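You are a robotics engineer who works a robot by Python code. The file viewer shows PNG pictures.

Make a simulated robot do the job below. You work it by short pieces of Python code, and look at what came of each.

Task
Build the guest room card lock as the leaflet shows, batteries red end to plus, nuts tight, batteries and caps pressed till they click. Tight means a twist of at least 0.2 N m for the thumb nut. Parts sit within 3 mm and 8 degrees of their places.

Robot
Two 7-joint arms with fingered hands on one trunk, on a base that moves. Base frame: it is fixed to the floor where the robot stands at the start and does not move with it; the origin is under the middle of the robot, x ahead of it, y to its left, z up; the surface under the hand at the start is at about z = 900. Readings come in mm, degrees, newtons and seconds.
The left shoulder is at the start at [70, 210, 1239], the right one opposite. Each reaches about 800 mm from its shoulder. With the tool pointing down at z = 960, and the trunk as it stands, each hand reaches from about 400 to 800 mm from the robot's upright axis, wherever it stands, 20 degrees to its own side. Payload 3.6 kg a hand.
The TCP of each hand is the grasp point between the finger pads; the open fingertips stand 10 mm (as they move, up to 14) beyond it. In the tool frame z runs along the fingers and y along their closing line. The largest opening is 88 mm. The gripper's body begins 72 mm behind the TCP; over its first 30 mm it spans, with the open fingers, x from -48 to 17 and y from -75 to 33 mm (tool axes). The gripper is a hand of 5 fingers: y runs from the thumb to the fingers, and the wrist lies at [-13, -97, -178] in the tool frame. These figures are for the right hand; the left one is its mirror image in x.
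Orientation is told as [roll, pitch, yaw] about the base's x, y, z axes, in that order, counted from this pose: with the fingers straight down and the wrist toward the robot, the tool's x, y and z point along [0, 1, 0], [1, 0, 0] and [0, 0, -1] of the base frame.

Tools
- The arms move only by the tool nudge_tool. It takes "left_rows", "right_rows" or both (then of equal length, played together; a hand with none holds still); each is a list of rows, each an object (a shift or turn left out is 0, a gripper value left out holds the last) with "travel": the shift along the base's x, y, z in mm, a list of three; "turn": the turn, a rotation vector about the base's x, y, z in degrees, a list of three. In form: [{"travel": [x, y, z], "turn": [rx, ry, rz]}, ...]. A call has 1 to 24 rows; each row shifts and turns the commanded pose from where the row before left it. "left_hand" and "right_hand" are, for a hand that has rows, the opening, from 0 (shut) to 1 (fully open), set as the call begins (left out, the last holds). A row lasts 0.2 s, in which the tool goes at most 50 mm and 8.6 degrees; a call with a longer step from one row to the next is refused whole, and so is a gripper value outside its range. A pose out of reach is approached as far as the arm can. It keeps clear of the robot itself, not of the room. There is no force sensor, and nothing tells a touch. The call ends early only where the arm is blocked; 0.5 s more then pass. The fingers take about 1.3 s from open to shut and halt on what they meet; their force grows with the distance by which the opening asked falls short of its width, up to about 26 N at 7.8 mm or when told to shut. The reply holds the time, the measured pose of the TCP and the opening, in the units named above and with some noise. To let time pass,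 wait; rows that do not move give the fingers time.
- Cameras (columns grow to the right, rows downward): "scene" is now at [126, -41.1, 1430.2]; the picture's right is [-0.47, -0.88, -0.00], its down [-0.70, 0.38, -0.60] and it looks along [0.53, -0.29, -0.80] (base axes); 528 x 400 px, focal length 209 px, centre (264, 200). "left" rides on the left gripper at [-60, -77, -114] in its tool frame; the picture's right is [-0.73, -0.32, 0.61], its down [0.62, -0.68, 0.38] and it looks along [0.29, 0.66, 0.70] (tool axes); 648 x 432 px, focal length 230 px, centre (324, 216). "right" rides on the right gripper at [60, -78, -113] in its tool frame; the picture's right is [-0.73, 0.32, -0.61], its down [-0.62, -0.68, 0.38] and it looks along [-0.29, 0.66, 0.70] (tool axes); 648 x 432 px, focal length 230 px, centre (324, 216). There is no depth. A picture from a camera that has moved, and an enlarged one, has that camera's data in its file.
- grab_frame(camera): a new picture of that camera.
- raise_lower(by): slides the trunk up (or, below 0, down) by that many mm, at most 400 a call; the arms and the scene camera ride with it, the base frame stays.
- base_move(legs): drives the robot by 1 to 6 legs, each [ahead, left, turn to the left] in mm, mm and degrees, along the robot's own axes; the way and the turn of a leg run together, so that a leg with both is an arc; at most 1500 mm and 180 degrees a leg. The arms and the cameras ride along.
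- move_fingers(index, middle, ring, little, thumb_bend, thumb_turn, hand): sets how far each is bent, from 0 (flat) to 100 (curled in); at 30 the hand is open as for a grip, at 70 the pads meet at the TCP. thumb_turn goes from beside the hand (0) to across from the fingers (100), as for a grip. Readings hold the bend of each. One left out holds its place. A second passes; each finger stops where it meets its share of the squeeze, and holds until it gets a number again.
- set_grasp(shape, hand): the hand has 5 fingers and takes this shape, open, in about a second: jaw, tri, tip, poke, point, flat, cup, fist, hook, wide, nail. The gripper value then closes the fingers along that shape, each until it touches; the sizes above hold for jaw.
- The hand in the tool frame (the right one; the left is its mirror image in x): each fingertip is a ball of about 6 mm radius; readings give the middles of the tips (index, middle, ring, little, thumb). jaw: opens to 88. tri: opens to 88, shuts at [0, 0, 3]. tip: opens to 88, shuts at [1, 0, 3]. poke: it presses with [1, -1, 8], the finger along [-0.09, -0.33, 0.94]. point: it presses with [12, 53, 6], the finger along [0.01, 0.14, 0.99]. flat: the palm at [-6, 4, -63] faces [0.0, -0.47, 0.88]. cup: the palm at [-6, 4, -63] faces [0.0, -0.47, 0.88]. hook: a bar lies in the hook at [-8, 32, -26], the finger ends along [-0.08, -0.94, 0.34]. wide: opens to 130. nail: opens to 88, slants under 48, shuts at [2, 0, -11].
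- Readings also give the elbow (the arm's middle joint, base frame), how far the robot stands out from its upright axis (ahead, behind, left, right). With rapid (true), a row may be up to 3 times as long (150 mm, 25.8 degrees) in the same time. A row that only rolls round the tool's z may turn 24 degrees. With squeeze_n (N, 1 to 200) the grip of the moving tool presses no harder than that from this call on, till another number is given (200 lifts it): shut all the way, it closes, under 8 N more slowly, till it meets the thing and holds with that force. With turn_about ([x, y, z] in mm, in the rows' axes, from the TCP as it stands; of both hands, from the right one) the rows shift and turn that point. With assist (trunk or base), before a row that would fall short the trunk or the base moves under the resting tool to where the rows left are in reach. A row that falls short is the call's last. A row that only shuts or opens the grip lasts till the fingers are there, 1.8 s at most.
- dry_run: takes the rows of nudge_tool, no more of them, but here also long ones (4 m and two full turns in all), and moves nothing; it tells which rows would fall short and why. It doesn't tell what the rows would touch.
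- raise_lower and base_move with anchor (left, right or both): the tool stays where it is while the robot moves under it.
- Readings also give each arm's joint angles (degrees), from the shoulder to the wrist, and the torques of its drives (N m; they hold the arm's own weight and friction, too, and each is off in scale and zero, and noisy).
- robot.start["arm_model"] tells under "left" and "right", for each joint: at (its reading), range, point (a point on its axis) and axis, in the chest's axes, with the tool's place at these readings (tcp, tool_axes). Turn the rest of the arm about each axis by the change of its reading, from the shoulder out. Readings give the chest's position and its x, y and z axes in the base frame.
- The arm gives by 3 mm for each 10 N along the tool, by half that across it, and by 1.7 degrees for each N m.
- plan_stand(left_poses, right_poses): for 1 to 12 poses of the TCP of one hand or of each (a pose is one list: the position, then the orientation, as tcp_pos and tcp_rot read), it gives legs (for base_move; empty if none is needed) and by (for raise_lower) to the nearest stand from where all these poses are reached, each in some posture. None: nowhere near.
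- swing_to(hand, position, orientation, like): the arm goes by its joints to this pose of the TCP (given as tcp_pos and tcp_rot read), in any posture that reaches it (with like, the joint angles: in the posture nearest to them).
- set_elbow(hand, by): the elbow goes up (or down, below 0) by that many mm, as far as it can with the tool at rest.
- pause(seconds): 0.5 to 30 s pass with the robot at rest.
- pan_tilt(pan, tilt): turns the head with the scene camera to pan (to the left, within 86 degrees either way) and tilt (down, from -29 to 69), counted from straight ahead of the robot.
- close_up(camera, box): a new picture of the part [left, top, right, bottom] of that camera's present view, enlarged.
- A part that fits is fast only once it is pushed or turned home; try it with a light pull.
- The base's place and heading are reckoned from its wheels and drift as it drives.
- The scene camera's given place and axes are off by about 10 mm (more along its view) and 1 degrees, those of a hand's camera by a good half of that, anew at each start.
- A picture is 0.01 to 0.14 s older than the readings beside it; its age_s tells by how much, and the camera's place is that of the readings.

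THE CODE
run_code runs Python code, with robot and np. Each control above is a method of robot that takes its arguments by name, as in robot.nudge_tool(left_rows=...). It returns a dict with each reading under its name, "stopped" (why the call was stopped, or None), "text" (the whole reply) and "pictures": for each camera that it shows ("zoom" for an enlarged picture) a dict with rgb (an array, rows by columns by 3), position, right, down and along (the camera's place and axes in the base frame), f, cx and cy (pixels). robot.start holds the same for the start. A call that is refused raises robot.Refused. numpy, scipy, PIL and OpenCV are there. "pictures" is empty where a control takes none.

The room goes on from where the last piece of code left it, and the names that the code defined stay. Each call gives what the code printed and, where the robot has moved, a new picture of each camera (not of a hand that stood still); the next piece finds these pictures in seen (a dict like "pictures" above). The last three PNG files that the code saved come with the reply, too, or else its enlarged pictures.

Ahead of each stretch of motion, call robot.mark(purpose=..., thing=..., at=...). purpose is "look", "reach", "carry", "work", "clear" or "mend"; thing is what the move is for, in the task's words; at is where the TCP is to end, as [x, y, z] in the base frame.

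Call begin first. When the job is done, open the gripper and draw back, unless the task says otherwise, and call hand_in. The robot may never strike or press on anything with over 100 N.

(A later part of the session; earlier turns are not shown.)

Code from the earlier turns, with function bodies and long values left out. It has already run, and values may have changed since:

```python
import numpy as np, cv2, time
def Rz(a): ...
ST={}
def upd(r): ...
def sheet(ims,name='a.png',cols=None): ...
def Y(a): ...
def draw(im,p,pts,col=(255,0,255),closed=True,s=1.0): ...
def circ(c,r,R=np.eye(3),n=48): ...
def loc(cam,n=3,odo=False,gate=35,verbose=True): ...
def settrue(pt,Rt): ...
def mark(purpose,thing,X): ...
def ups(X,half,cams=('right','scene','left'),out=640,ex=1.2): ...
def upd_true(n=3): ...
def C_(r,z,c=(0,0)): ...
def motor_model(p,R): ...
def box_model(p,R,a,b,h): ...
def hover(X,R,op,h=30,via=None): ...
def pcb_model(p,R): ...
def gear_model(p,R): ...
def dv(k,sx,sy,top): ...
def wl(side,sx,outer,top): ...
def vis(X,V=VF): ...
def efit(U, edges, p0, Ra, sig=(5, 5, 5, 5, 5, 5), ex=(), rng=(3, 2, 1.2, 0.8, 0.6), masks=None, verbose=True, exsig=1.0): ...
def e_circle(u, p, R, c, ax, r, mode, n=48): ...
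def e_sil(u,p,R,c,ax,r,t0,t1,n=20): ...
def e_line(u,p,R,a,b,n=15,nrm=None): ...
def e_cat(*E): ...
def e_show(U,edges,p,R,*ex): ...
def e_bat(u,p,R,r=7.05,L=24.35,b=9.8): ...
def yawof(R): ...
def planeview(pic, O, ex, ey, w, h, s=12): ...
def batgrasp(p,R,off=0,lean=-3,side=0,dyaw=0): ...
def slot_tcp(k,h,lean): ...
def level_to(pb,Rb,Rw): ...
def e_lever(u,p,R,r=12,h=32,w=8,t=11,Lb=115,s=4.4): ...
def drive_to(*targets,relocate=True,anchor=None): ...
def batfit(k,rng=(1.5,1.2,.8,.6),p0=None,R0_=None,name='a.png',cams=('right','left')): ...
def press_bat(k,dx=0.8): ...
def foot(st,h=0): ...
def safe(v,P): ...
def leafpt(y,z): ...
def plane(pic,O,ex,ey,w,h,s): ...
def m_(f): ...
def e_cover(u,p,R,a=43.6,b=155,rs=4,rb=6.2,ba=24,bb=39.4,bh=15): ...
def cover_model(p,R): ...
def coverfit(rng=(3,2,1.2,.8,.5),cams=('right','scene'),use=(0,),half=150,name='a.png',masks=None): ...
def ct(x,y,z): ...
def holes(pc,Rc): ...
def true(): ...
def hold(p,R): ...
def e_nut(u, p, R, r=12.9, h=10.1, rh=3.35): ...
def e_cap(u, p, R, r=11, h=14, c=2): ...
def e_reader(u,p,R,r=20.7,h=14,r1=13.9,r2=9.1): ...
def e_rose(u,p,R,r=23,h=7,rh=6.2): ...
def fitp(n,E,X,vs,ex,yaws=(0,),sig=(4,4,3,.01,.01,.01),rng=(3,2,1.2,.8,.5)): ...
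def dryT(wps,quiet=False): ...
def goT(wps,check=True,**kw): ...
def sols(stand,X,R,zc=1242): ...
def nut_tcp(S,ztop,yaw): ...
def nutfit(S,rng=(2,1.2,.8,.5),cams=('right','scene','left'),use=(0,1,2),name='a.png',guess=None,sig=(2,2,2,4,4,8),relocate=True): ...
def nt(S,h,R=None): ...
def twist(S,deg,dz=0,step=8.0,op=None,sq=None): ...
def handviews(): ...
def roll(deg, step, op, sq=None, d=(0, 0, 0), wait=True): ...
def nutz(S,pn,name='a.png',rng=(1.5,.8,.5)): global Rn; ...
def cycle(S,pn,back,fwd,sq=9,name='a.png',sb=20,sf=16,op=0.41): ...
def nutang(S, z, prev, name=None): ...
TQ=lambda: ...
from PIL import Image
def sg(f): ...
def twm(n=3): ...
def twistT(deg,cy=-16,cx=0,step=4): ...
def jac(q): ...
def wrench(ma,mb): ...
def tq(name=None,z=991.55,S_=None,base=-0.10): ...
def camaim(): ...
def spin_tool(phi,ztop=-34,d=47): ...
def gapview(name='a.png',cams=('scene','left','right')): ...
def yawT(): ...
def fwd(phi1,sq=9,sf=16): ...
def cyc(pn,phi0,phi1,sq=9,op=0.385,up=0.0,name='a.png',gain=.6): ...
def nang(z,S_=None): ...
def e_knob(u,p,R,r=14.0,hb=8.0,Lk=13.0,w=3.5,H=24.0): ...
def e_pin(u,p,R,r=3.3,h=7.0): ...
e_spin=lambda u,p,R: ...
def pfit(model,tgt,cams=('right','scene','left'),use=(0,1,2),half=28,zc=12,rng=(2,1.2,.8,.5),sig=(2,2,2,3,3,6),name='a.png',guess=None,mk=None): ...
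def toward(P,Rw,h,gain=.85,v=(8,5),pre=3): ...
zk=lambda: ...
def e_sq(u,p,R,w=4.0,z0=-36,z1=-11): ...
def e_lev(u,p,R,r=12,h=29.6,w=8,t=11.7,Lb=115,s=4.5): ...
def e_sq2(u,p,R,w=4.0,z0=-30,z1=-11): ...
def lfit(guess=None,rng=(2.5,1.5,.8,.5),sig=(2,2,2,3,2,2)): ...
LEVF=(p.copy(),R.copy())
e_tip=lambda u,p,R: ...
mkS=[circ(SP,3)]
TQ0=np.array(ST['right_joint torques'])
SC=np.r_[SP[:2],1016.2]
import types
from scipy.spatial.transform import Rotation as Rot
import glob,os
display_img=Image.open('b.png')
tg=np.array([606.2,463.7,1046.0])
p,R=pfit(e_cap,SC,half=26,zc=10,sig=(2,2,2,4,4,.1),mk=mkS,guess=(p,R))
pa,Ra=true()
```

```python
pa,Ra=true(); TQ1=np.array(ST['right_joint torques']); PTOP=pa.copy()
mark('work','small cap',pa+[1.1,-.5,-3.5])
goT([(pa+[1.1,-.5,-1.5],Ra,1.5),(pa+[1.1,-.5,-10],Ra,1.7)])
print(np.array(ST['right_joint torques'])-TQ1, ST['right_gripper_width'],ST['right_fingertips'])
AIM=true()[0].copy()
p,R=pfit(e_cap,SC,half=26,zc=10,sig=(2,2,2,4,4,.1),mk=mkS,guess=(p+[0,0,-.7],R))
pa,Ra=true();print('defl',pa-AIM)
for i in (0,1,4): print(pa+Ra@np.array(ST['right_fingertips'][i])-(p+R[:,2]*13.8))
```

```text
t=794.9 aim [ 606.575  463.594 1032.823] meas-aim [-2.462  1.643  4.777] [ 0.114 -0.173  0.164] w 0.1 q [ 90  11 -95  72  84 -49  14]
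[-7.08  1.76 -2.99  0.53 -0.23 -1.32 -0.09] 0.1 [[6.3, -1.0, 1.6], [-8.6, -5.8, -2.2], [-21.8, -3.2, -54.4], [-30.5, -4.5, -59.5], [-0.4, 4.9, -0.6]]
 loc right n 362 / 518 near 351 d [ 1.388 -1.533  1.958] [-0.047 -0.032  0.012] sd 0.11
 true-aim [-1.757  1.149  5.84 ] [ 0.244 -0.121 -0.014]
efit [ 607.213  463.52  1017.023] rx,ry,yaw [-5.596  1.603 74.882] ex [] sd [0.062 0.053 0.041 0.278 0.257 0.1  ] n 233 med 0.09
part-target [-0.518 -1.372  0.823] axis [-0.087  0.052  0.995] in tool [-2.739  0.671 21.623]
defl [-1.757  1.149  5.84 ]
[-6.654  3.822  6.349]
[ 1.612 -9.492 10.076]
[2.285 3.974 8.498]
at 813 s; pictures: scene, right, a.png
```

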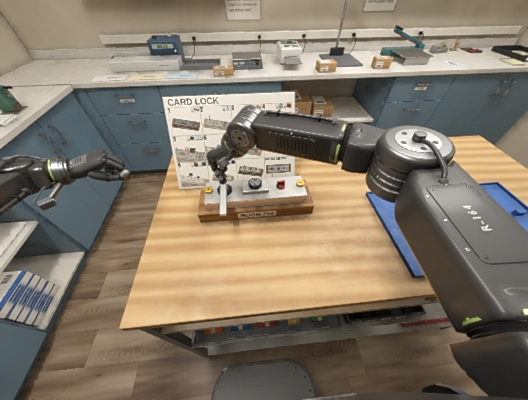

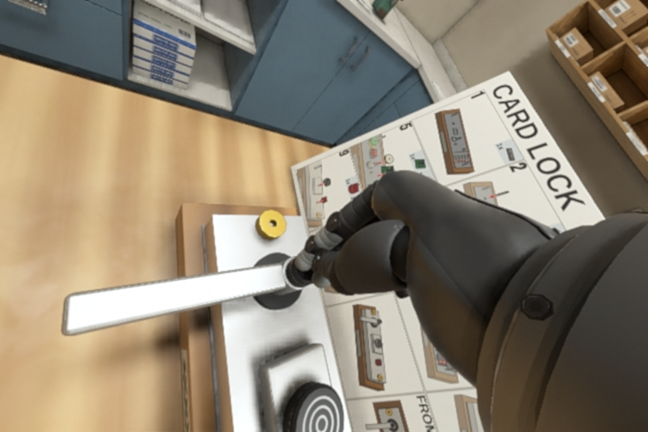

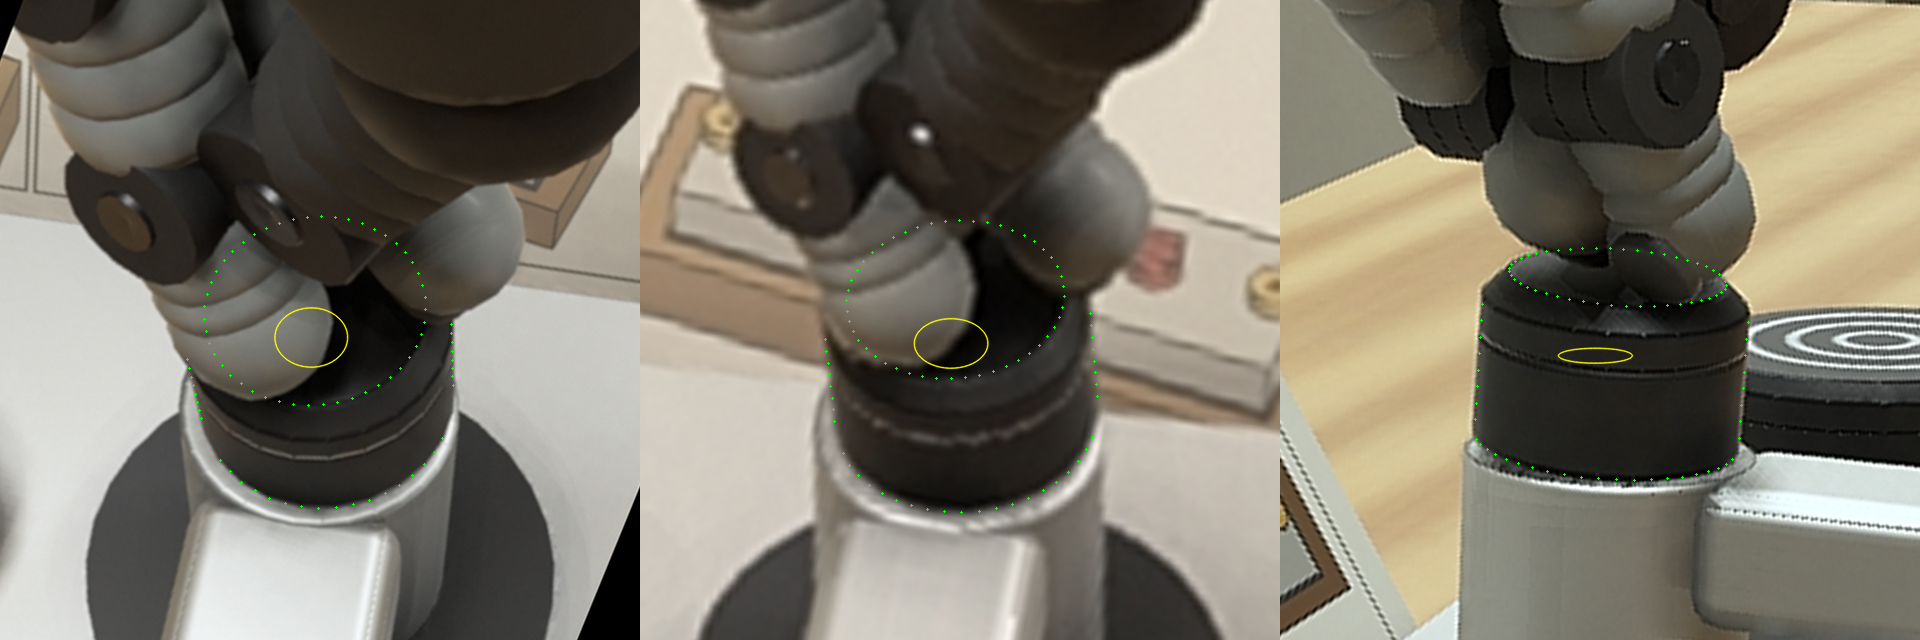

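```python
settrue(AIM,Ra)
mark('mend','small cap',[609,464.2,1048])
goT([(AIM+[0,0,8],Ra,4),(np.array([609.0,464.2,1048.5]),Y(50),5)])
r_=robot.set_grasp(shape='poke',hand='right'); upd(r_)
print(np.array(ST['right_joint torques'])-TQ1, ST['right_gripper_width'],ST['right_fingertips'],ST['right_shape'])
p,R=pfit(e_cap,SC,half=26,zc=10,sig=(2,2,2,4,4,.1),mk=mkS,guess=(SC+[0,-.7,1],Rz(75)))
pa,Ra=true()
for i in range(5): print(pa+Ra@np.array(ST['right_fingertips'][i])-(p+R[:,2]*13.8))
```

```text
t=814.9 aim [ 609.   464.2 1048.5] meas-aim [ 0.25  -0.691 -1.5  ] [-0.089  0.205  0.113] w 0.1 q [ 91  11 -95  71  85 -50  12]
[ 1.08  0.48 -0.2  -0.12 -0.04 -0.14 -0.02] 0.1 [[2.3, 3.9, 3.6], [-6.5, -3.2, -34.7], [-20.9, -6.1, -43.0], [-33.3, -8.6, -45.8], [9.0, 2.0, -32.6]] poke
 loc right n 393 / 528 near 379 d [ 0.903 -0.495  0.683] [-0.058 -0.075  0.014] sd 0.09
 true-aim [ 0.169 -0.621 -0.242] [-0.161  0.049  0.133]
efit [ 607.733  463.993 1017.801] rx,ry,yaw [-0.541 -0.521 75.002] ex [] sd [0.059 0.048 0.034 0.246 0.235 0.1  ] n 236 med 0.06
part-target [ 0.002 -0.9    1.601] axis [-0.011 -0.006  1.   ] in tool [ 1.402 -0.521 30.457]
[ 2.326  4.132 13.046]
[ 4.562 -6.851 51.375]
[ 13.763 -18.284  59.699]
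[ 21.68  -28.143  62.52 ]
[-4.004  7.07  49.243]
at 817 s; pictures: scene, right, a.png
```

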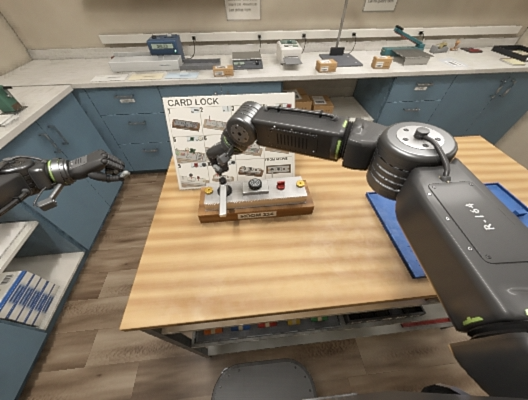

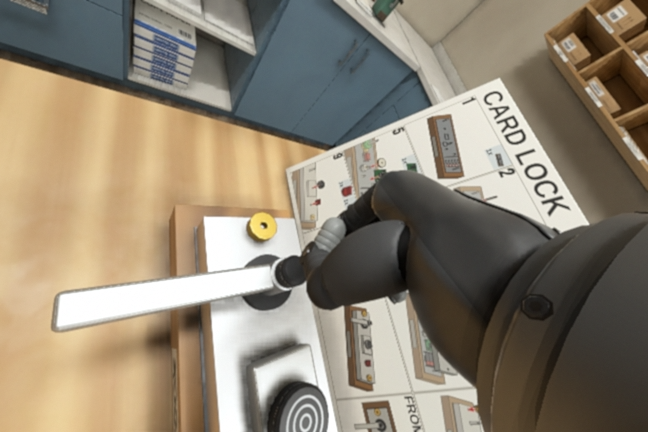

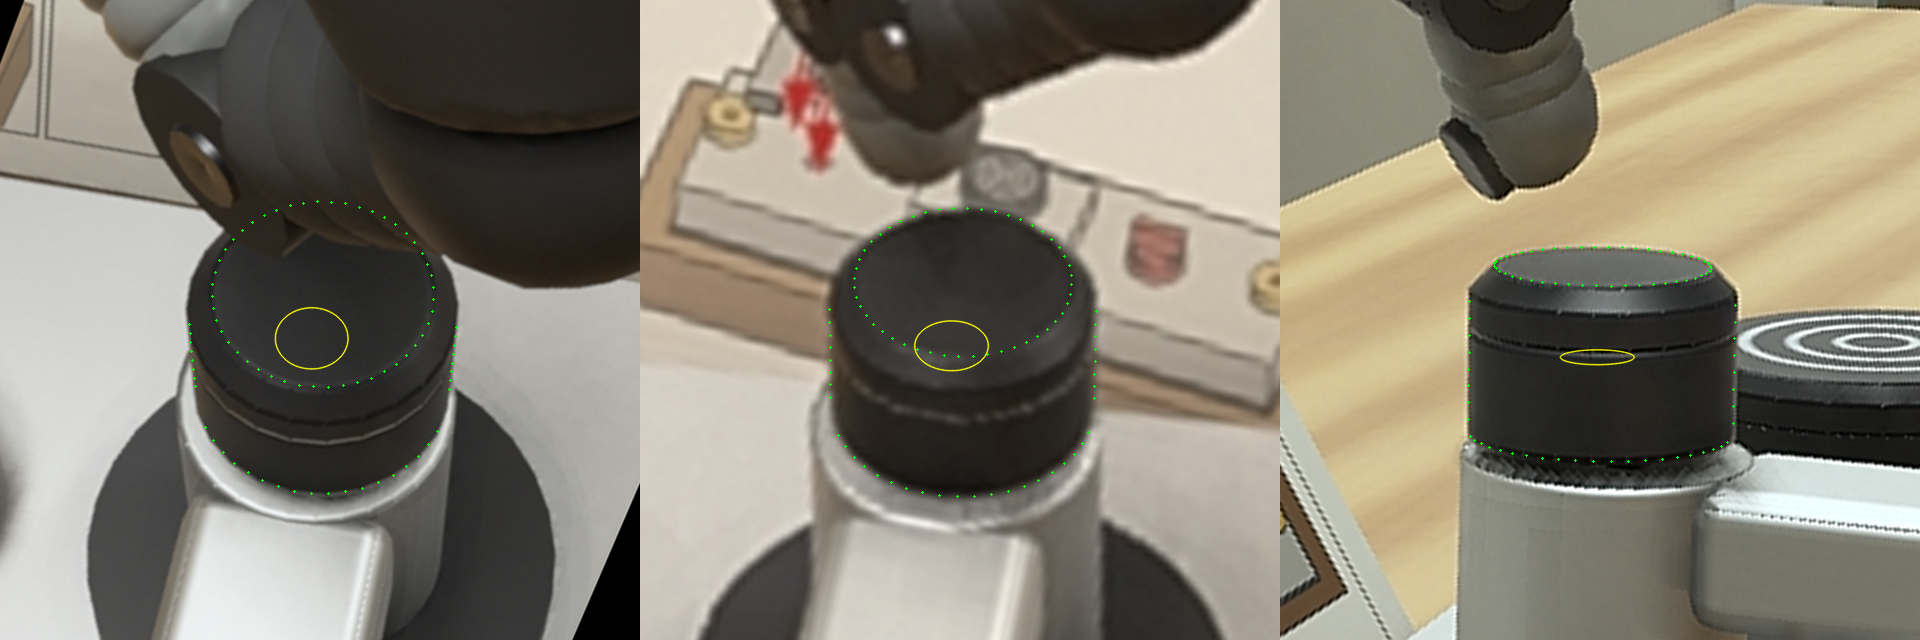

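```python
bc=pa+Ra@np.array(ST['right_fingertips'][0])
U=ups(bc+[0,0,-6],20,cams=('scene','left'),out=800)
ims=[u['rgb'].copy() for u in U]
for im,u in zip(ims,U):
    draw(im,u,circ(bc,6),(255,255,0)); draw(im,u,circ(bc+[0,0,-6],.3),(255,0,0))
    draw(im,u,circ(pa+Ra@np.array([1,-1,8.]),.3),(0,255,255)); draw(im,u,circ(p+R[:,2]*13.8,.3),(0,255,0))
    print(u['position'],u['right'],u['along'])
sheet(ims,'a.png',2)
```

```text
[ 152.705  385.321 1449.119] [ 0.178 -0.984  0.   ] [ 0.737  0.133 -0.662]
[ 496.787  803.567 1097.386] [-0.948 -0.319  0.   ] [ 0.315 -0.935 -0.164]
at 817 s; pictures: a.png
```

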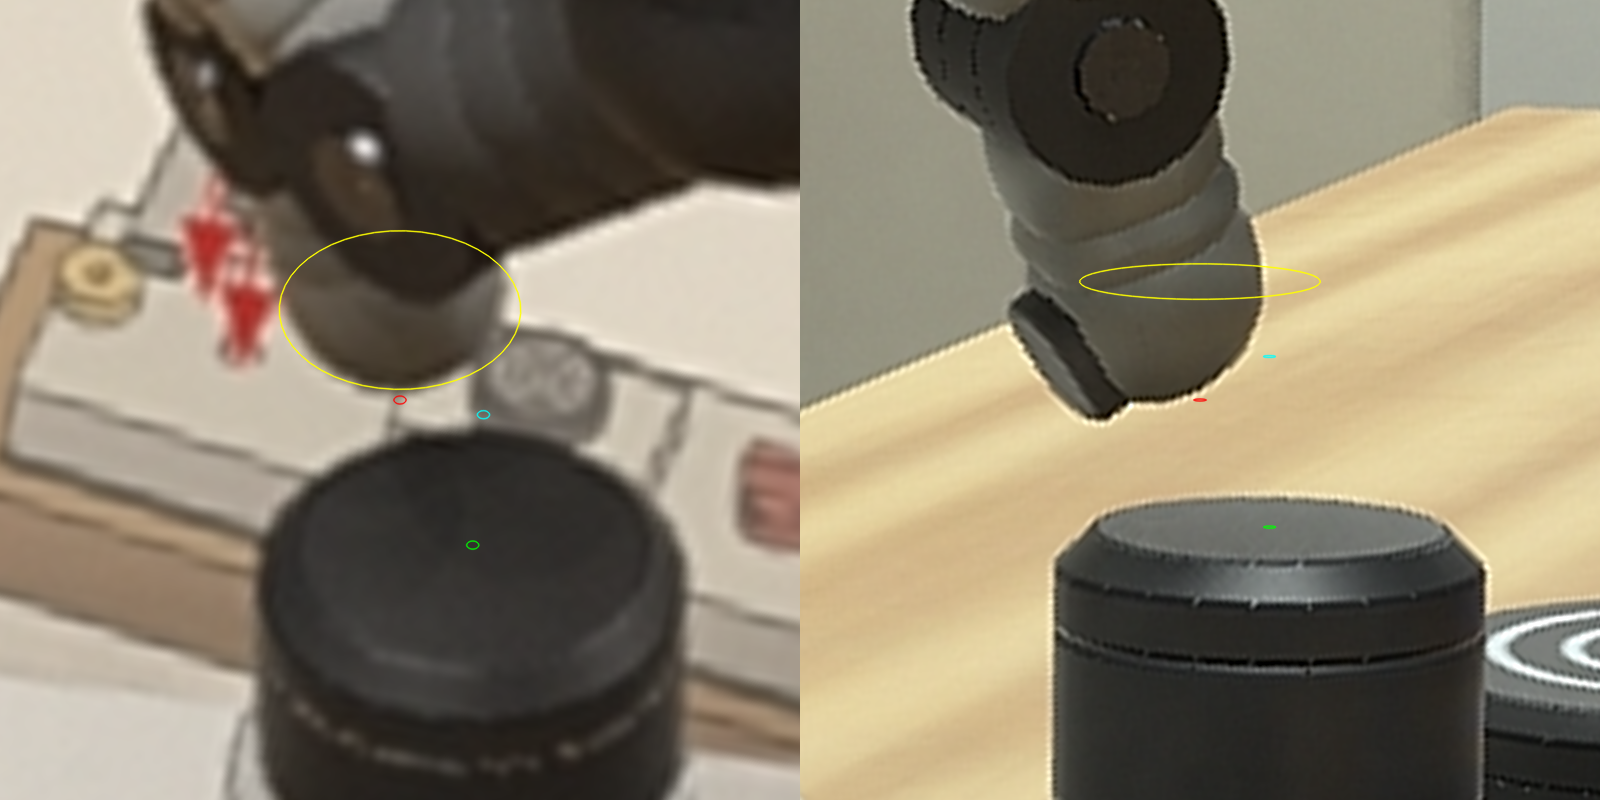

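```python
pa,Ra=true(); TQ1=np.array(ST['right_joint torques'])
c1=pa+[-5.2,-5.5,-3.5]
mark('work','small cap',c1+[0,0,-4.5])
goT([(c1,Ra,3.5),(c1+[0,0,-3],Ra,1.5),(c1+[1.2,-.8,-11.5],Ra,1.7)])
print(np.array(ST['right_joint torques'])-TQ1, ST['right_gripper_width'],ST['right_fingertips'])
AIM=true()[0].copy()
p,R=pfit(e_cap,SC,half=26,zc=10,sig=(2,2,2,4,4,.1),mk=mkS,guess=(p+[0,0,-.7],R))
pa,Ra=true();print('defl',pa-AIM)
for i in (0,): print(pa+Ra@np.array(ST['right_fingertips'][i])-(p+R[:,2]*13.8))
```

```text
t=819.6 aim [ 605.169  457.279 1033.258] meas-aim [-0.688  1.636  4.942] [ 0.315 -0.178 -0.02 ] w 0.1 q [ 90  13 -95  73  84 -48  13]
[-9.78 -0.21 -3.58  0.08 -0.03 -1.51 -0.12] 0.1 [[2.2, -2.7, 2.0], [-7.4, -2.7, -40.3], [-21.2, -6.5, -45.8], [-32.1, -8.4, -52.0], [5.2, -3.8, -34.3]]
 loc right n 364 / 494 near 348 d [ 0.219 -0.323  0.009] [-0.016  0.034  0.025] sd 0.09
 true-aim [-1.689  0.797  5.944] [ 0.321 -0.178 -0.025]
efit [ 605.409  461.981 1017.169] rx,ry,yaw [-1.596  4.674 74.906] ex [] sd [0.071 0.059 0.047 0.33  0.319 0.1  ] n 213 med 0.16
part-target [-2.322 -2.912  0.969] axis [-0.006  0.086  0.996] in tool [ 1.023  4.154 22.048]
defl [-1.689  0.797  5.944]
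[-5.266 -5.745  6.275]
at 820 s; pictures: scene, right, a.png
```

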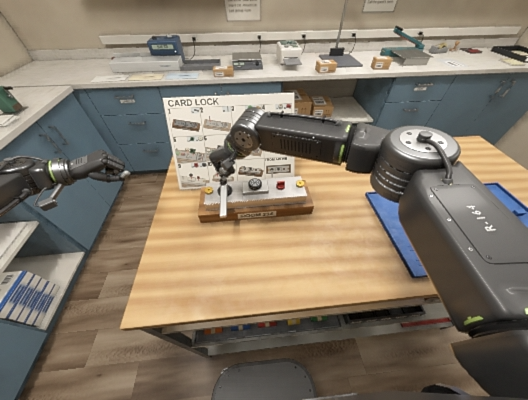

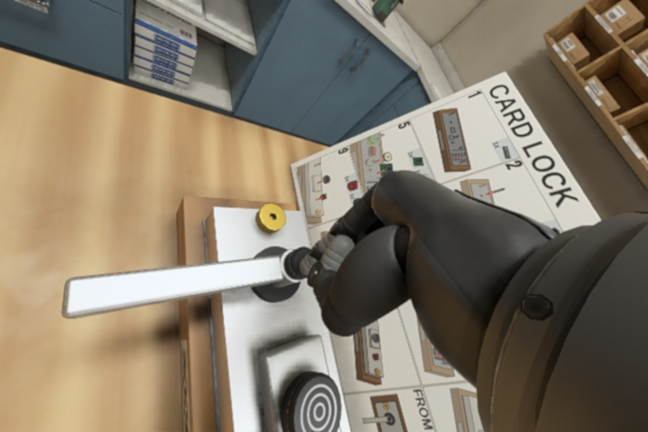

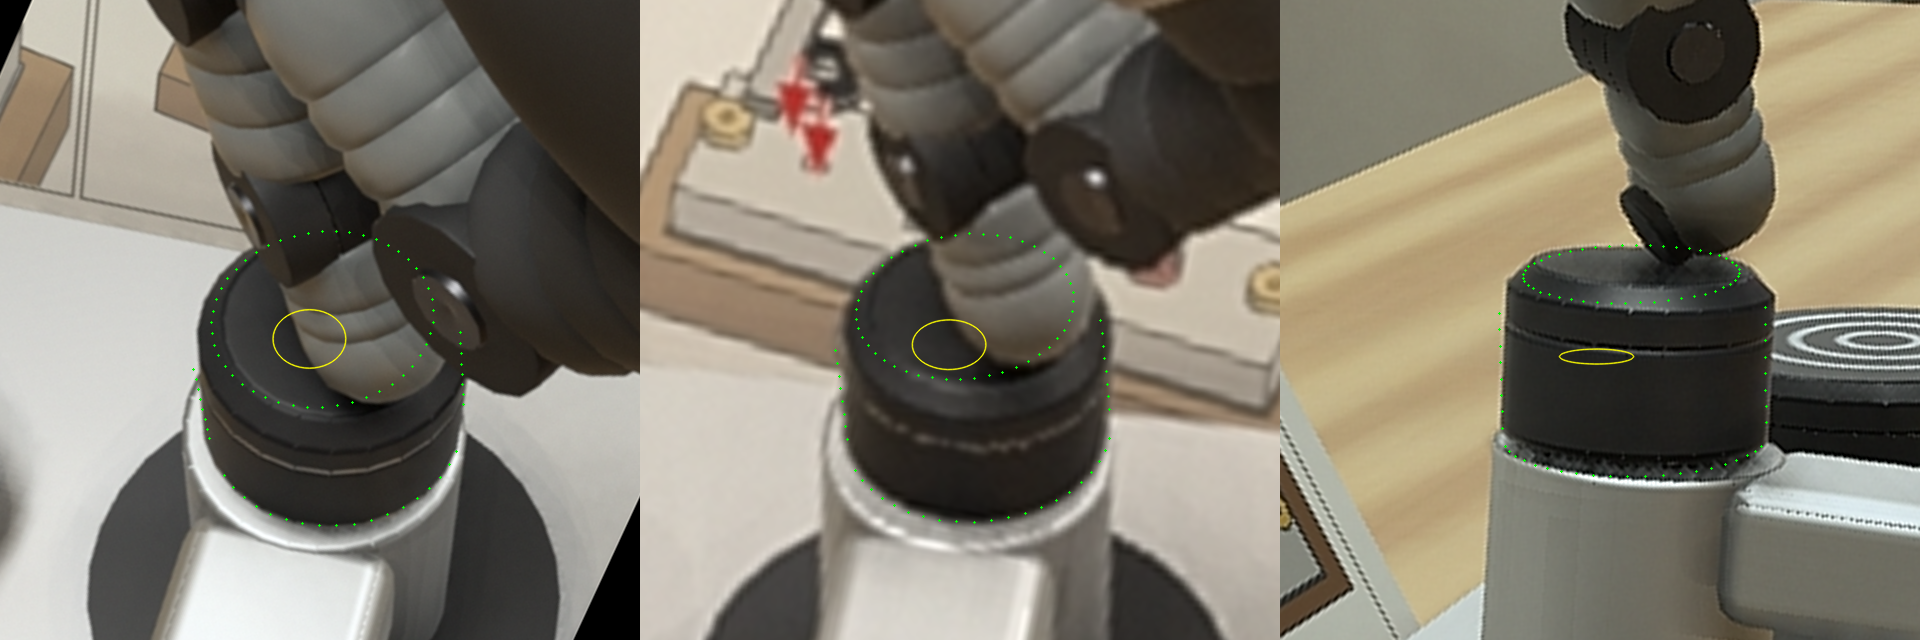

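```python
fn=[n for n,f in list(globals().items()) if isinstance(f,types.FunctionType) and (n.startswith('e_') or 'spin' in n.lower() or n.endswith('_model'))]
print(fn)
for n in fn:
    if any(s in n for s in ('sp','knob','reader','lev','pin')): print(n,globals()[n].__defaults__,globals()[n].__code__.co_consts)
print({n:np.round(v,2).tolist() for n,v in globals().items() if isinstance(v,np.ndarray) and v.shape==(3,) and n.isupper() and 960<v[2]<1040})
```

```text
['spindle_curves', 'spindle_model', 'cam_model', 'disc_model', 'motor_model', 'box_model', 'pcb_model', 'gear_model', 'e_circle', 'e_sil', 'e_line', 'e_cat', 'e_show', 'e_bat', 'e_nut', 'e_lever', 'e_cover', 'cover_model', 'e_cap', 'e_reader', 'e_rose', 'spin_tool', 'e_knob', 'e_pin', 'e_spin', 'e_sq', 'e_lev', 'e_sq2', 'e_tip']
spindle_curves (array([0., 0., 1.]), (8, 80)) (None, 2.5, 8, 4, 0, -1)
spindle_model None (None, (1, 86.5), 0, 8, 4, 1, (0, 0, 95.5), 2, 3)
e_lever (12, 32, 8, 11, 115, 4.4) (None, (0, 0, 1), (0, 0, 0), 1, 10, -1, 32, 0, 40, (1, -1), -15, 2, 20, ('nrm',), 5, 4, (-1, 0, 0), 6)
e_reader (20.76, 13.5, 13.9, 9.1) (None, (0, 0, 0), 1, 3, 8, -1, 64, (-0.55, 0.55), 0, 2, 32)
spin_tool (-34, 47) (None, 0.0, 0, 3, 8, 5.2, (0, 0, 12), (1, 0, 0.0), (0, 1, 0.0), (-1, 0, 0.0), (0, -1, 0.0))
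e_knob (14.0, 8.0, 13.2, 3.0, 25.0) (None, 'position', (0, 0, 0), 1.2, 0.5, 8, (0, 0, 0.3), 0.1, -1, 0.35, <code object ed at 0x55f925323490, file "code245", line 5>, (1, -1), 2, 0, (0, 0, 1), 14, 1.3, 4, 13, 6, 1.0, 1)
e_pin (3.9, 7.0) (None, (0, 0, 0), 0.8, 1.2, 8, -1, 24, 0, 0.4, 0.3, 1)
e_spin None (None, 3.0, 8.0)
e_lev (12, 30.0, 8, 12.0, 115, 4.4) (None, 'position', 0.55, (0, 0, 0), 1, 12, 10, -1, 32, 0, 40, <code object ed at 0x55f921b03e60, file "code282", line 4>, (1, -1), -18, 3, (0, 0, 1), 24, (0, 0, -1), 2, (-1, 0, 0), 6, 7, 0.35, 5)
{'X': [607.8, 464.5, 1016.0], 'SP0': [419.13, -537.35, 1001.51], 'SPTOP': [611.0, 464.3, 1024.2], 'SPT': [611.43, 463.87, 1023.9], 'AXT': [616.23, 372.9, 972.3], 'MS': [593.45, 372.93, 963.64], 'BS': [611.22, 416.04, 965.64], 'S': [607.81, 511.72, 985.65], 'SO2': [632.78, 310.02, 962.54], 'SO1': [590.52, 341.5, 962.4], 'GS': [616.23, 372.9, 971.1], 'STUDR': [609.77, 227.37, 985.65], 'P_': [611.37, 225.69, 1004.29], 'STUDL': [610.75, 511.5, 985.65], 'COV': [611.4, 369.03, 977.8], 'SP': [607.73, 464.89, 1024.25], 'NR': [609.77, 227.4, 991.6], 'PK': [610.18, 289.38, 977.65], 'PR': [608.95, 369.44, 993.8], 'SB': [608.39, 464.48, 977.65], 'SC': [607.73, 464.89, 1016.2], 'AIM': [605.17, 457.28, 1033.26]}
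at 820 s; pictures: none, as the robot has not moved
```

```python
pa,Ra=true()
cc=np.array([603.5,460.0,1031.0])
Rn=Ra@Rot.from_euler('x',-12,degrees=True).as_matrix(); Dr=Rn@Ra.T
pn=cc+Dr@(pa-cc)+[1.4,0.6,-3.0]
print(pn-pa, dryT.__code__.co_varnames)
wp=[]
for k in range(1,6):
    Rk=Ra@Rot.from_euler('x',-12*k/5,degrees=True).as_matrix()
    wp.append((cc+Rk@Ra.T@(pa-cc)+np.array([1.4,0.6,0])*k/5+[0,0,-3.0*max(0,k-2)/3],Rk,3))
AIMOFF=AIM-pa
mark('work','small cap',pn+[0,0,2])
goT(wp)
print(np.array(ST['right_joint torques'])-TQ1, ST['right_gripper_width'],ST['right_fingertips'])
AIM=true()[0]+AIMOFF
p,R=pfit(e_cap,SC,half=26,zc=10,sig=(2,2,2,4,4,.1),mk=mkS,guess=(np.array([606.5,463.2,1017.0]),Rz(75)))
pa,Ra=true();print('defl',pa-AIM)
for i in (0,): print(pa+Ra@np.array(ST['right_fingertips'][i])-(p+R[:,2]*13.8))
```

```text
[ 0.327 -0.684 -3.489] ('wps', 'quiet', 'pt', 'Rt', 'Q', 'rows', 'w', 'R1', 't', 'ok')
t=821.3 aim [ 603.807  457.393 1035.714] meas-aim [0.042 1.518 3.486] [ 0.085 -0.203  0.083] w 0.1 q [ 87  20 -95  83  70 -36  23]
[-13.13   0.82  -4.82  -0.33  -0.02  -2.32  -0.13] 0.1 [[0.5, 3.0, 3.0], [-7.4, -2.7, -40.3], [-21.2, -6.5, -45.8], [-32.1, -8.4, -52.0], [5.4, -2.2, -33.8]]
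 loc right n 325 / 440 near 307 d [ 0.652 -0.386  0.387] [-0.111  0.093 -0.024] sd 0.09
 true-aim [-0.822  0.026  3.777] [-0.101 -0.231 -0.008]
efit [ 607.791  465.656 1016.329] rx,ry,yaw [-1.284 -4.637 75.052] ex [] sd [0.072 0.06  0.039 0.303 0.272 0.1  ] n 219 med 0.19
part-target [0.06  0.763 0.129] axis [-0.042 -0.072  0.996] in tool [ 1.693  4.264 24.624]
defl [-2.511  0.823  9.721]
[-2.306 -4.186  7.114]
at 821 s; pictures: scene, right, a.png
```

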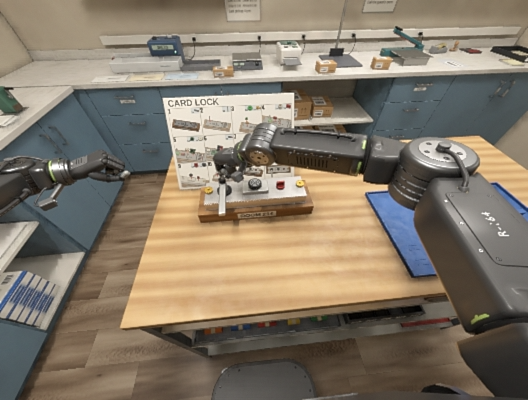

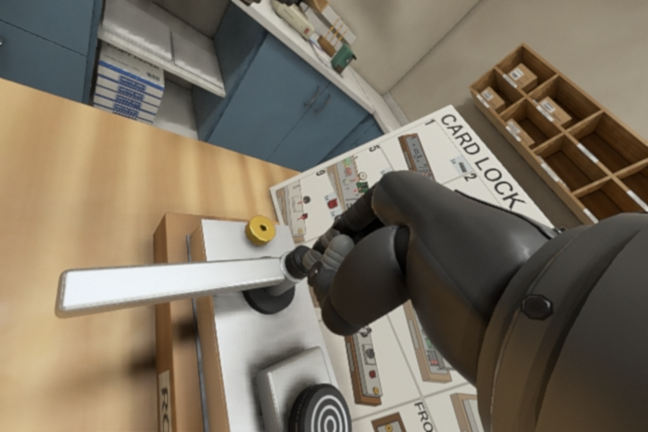

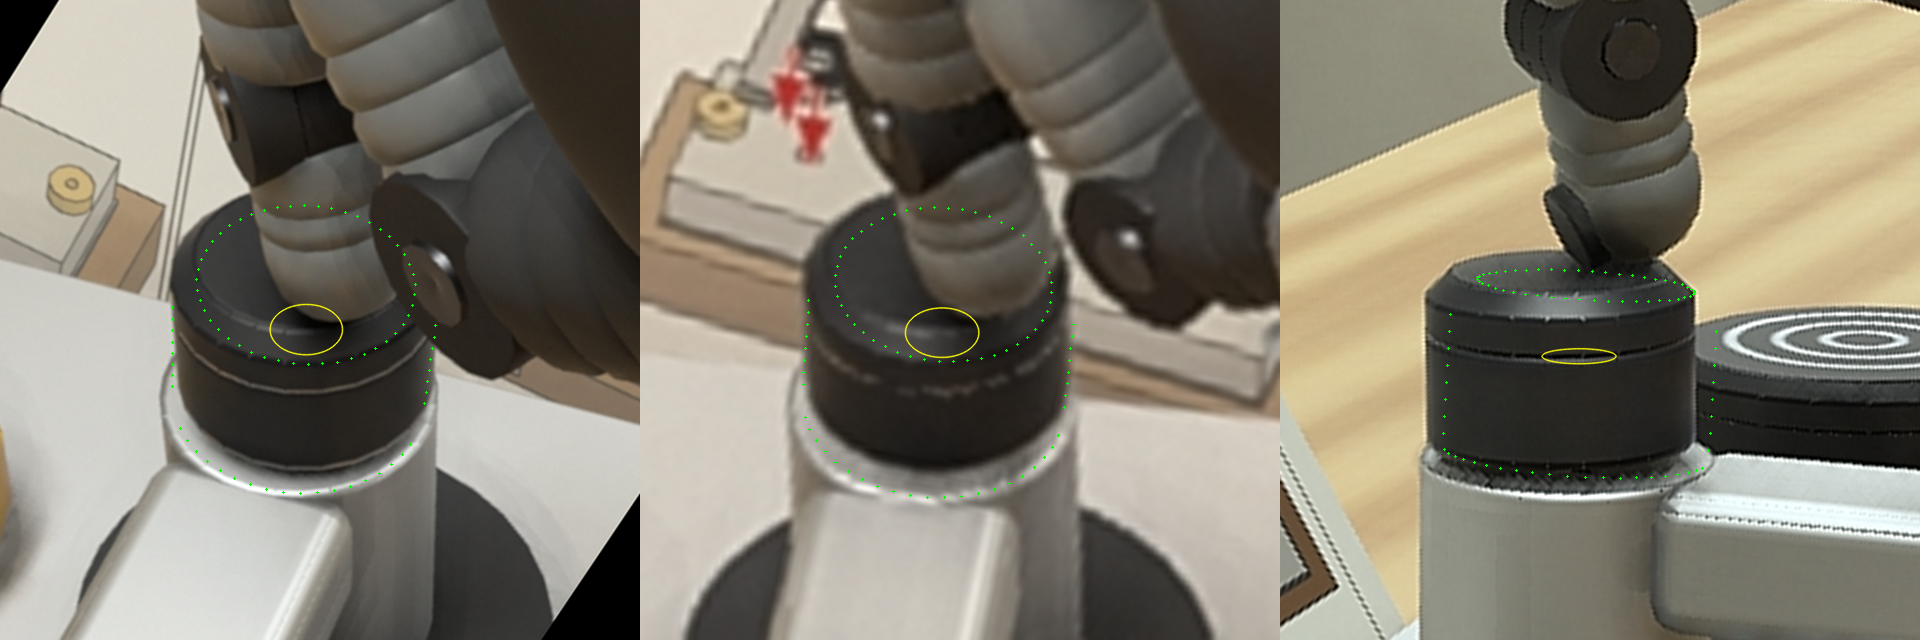

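```python
import io,contextlib
def capfit(c0,half=24,show=True,starts=((0,0),(1.5,0),(-1.5,0),(0,1.5),(0,-1.5),(1.5,1.5),(-1.5,-1.5)),cams=('right','scene','left')):
    U=ups(c0+[0,0,7],half,cams=cams,out=640); res=[]
    for dx,dy in starts:
        b=io.StringIO()
        with contextlib.redirect_stdout(b): pp,RR=efit(U,e_cap,c0+[dx,dy,0],Rz(75),sig=(2,2,2,4,4,.1),rng=(2,1.2,.8,.5))
        s=b.getvalue().split(); res.append((float(s[-1])-0.001*int(s[-3]),pp,RR,s[-3],s[-1]))
    res.sort(key=lambda r:r[0]); _,pp,RR,n,m=res[0]
    print('cap',pp,'axis',RR[:,2],n,m)
    if show: sheet(e_show(U,e_cap,pp,RR),'a.png',len(U))
    return pp,RR
p,R=capfit(np.array([609.2,465.5,1017.4]))
```

```text
cap [ 609.147  465.575 1017.577] axis [-0.002  0.001  1.   ] 237 0.08
at 821 s; pictures: a.png
```

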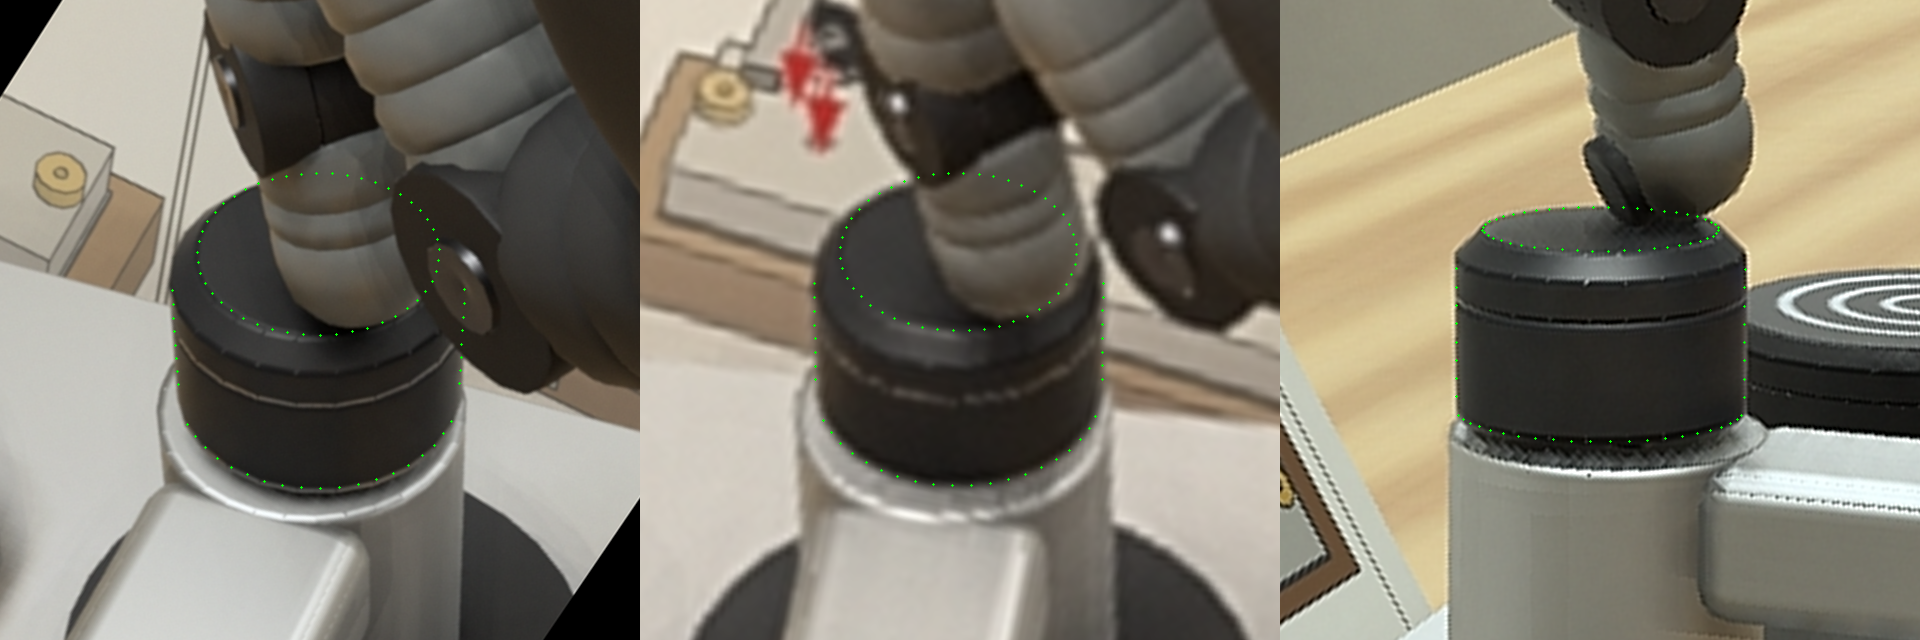

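```python
pa,Ra=true(); AIMOFF=AIM-pa
goT([(pa+[0,-0.8,-3.5],Ra,1.2)])
print(np.array(ST['right_joint torques'])-TQ1, ST['right_gripper_width'],ST['right_fingertips'][0])
AIM=true()[0]+AIMOFF
upd_true(3);loc('left',2,verbose=False);loc('scene',2,verbose=False)
p,R=capfit(np.array([608.8,465.0,1017.0]))
pa,Ra=true();print('defl',pa-AIM)
```

```text
t=822.5 aim [ 602.985  456.619 1035.991] meas-aim [1.507 1.032 1.009] [ 0.402 -0.025  0.114] w 0.1 q [ 88  19 -96  83  71 -35  23]
[-17.01   0.44  -7.36   0.4    0.42  -3.52  -0.25] 0.1 [3.0, -5.0, -0.7]
 loc right n 328 / 445 near 307 d [ 0.496 -0.874  1.474] [-0.091  0.016  0.007] sd 0.09
 true-aim [0.982 1.559 2.148] [ 0.384 -0.107  0.035]
cap [ 604.419  461.129 1017.156] axis [-0.018  0.027  0.999] 232 0.16
defl [-1.529  2.382 11.87 ]
at 823 s; pictures: scene, a.png
```

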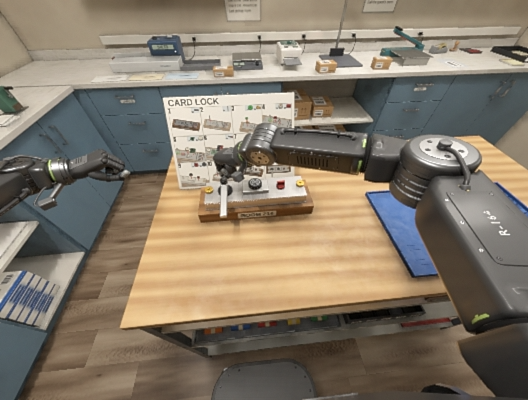

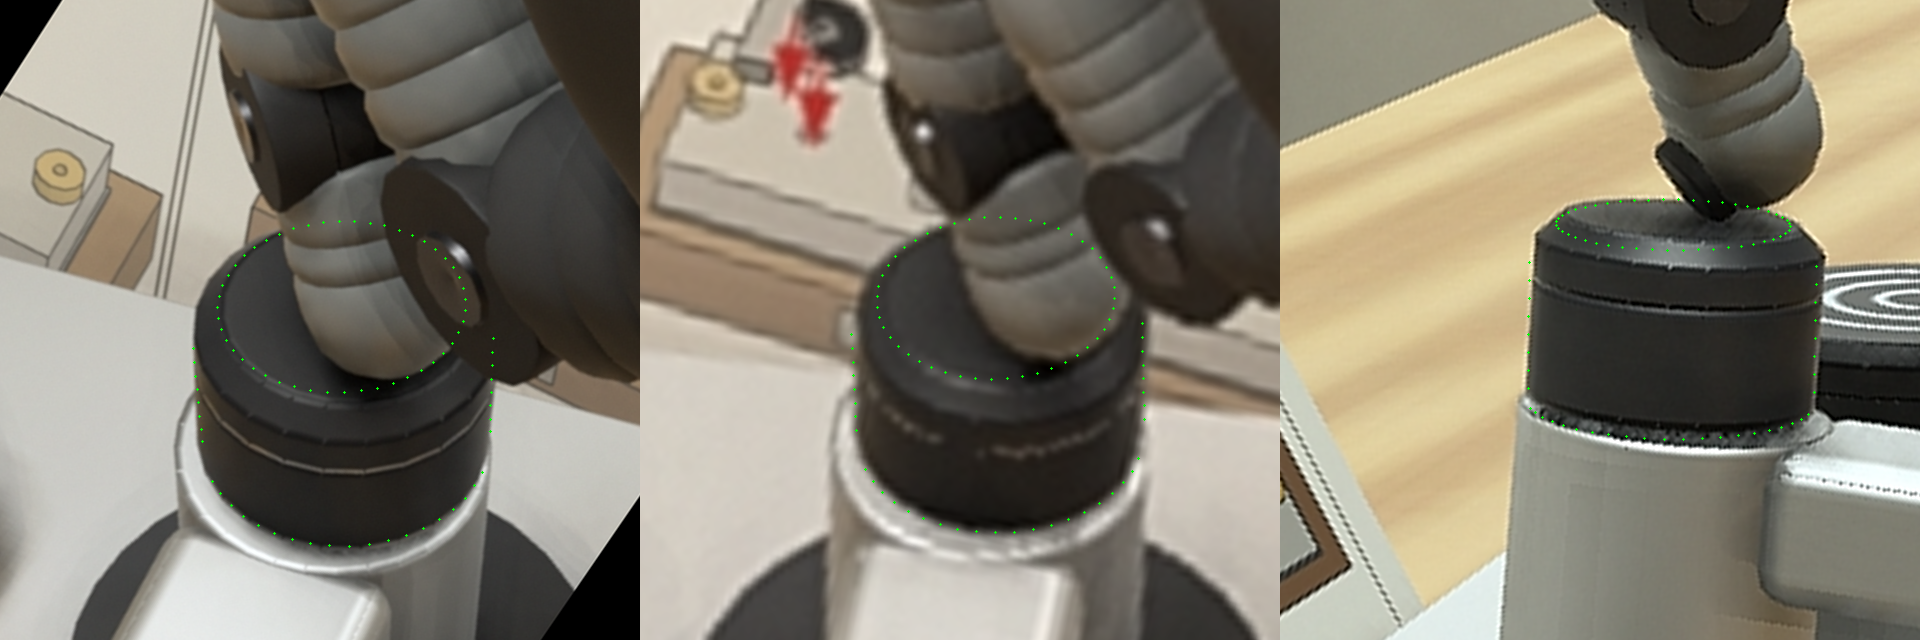

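```python
pa,Ra=true(); settrue(AIM,Ra)
mark('reach','small cap',[605,465.5,1029])
goT([(AIM+[0,0,13],Ra,4),(np.array([605.5,464.5,1052.0]),Y(50),6)])
r_=robot.set_grasp(shape='tri',hand='right'); upd(r_)
TQ2=np.array(ST['right_joint torques']); print(TQ2-TQ0)
upd_true(3);loc('left',2,verbose=False);loc('scene',2,verbose=False)
p,R=capfit(np.array([607.7,464.0,1017.5]))
Image.open('a.png').save('b.png')
pl,Rl=lfit(guess=LEVF); print(pl, LEVF[0])
Image.open('b.png').save('c.png')
```

```text
t=824.5 aim [ 605.5  464.5 1052. ] meas-aim [-1.92   0.132 -0.7  ] [-0.332  0.539  0.112] w 0.1 q [ 92  12 -95  72  86 -50  13]
[-0.9   0.2   0.07 -0.37  0.01 -0.08  0.  ]
 loc right n 388 / 532 near 373 d [-0.455 -0.119  0.69 ] [-0.007 -0.07  -0.   ] sd 0.08
 true-aim [-1.646 -0.194  0.037] [-0.515  0.413  0.039]
cap [ 605.465  461.651 1017.749] axis [-0.042 -0.032  0.999] 250 0.07
 loc right n 390 / 542 near 376 d [-0.446 -0.121  0.699] [-0.007 -0.069  0.001] sd 0.09
 true-aim [ 0.005 -0.     0.007] [0.    0.001 0.001]
efit [607.415 462.842 987.456] rx,ry,yaw [-0.375 -3.745  0.198] ex [] sd [0.038 0.043 0.041 0.116 0.042 0.027] n 419 med 0.11
hub bottom - tip [ -0.316  -2.05  -36.794] axis [-0.065  0.006  0.998] yaw 0.20 in tool [-3.651  1.906 64.571]
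[607.415 462.842 987.456] [608.332 464.927 985.953]
at 825 s; pictures: scene, right, b.png, a.png, c.png
```

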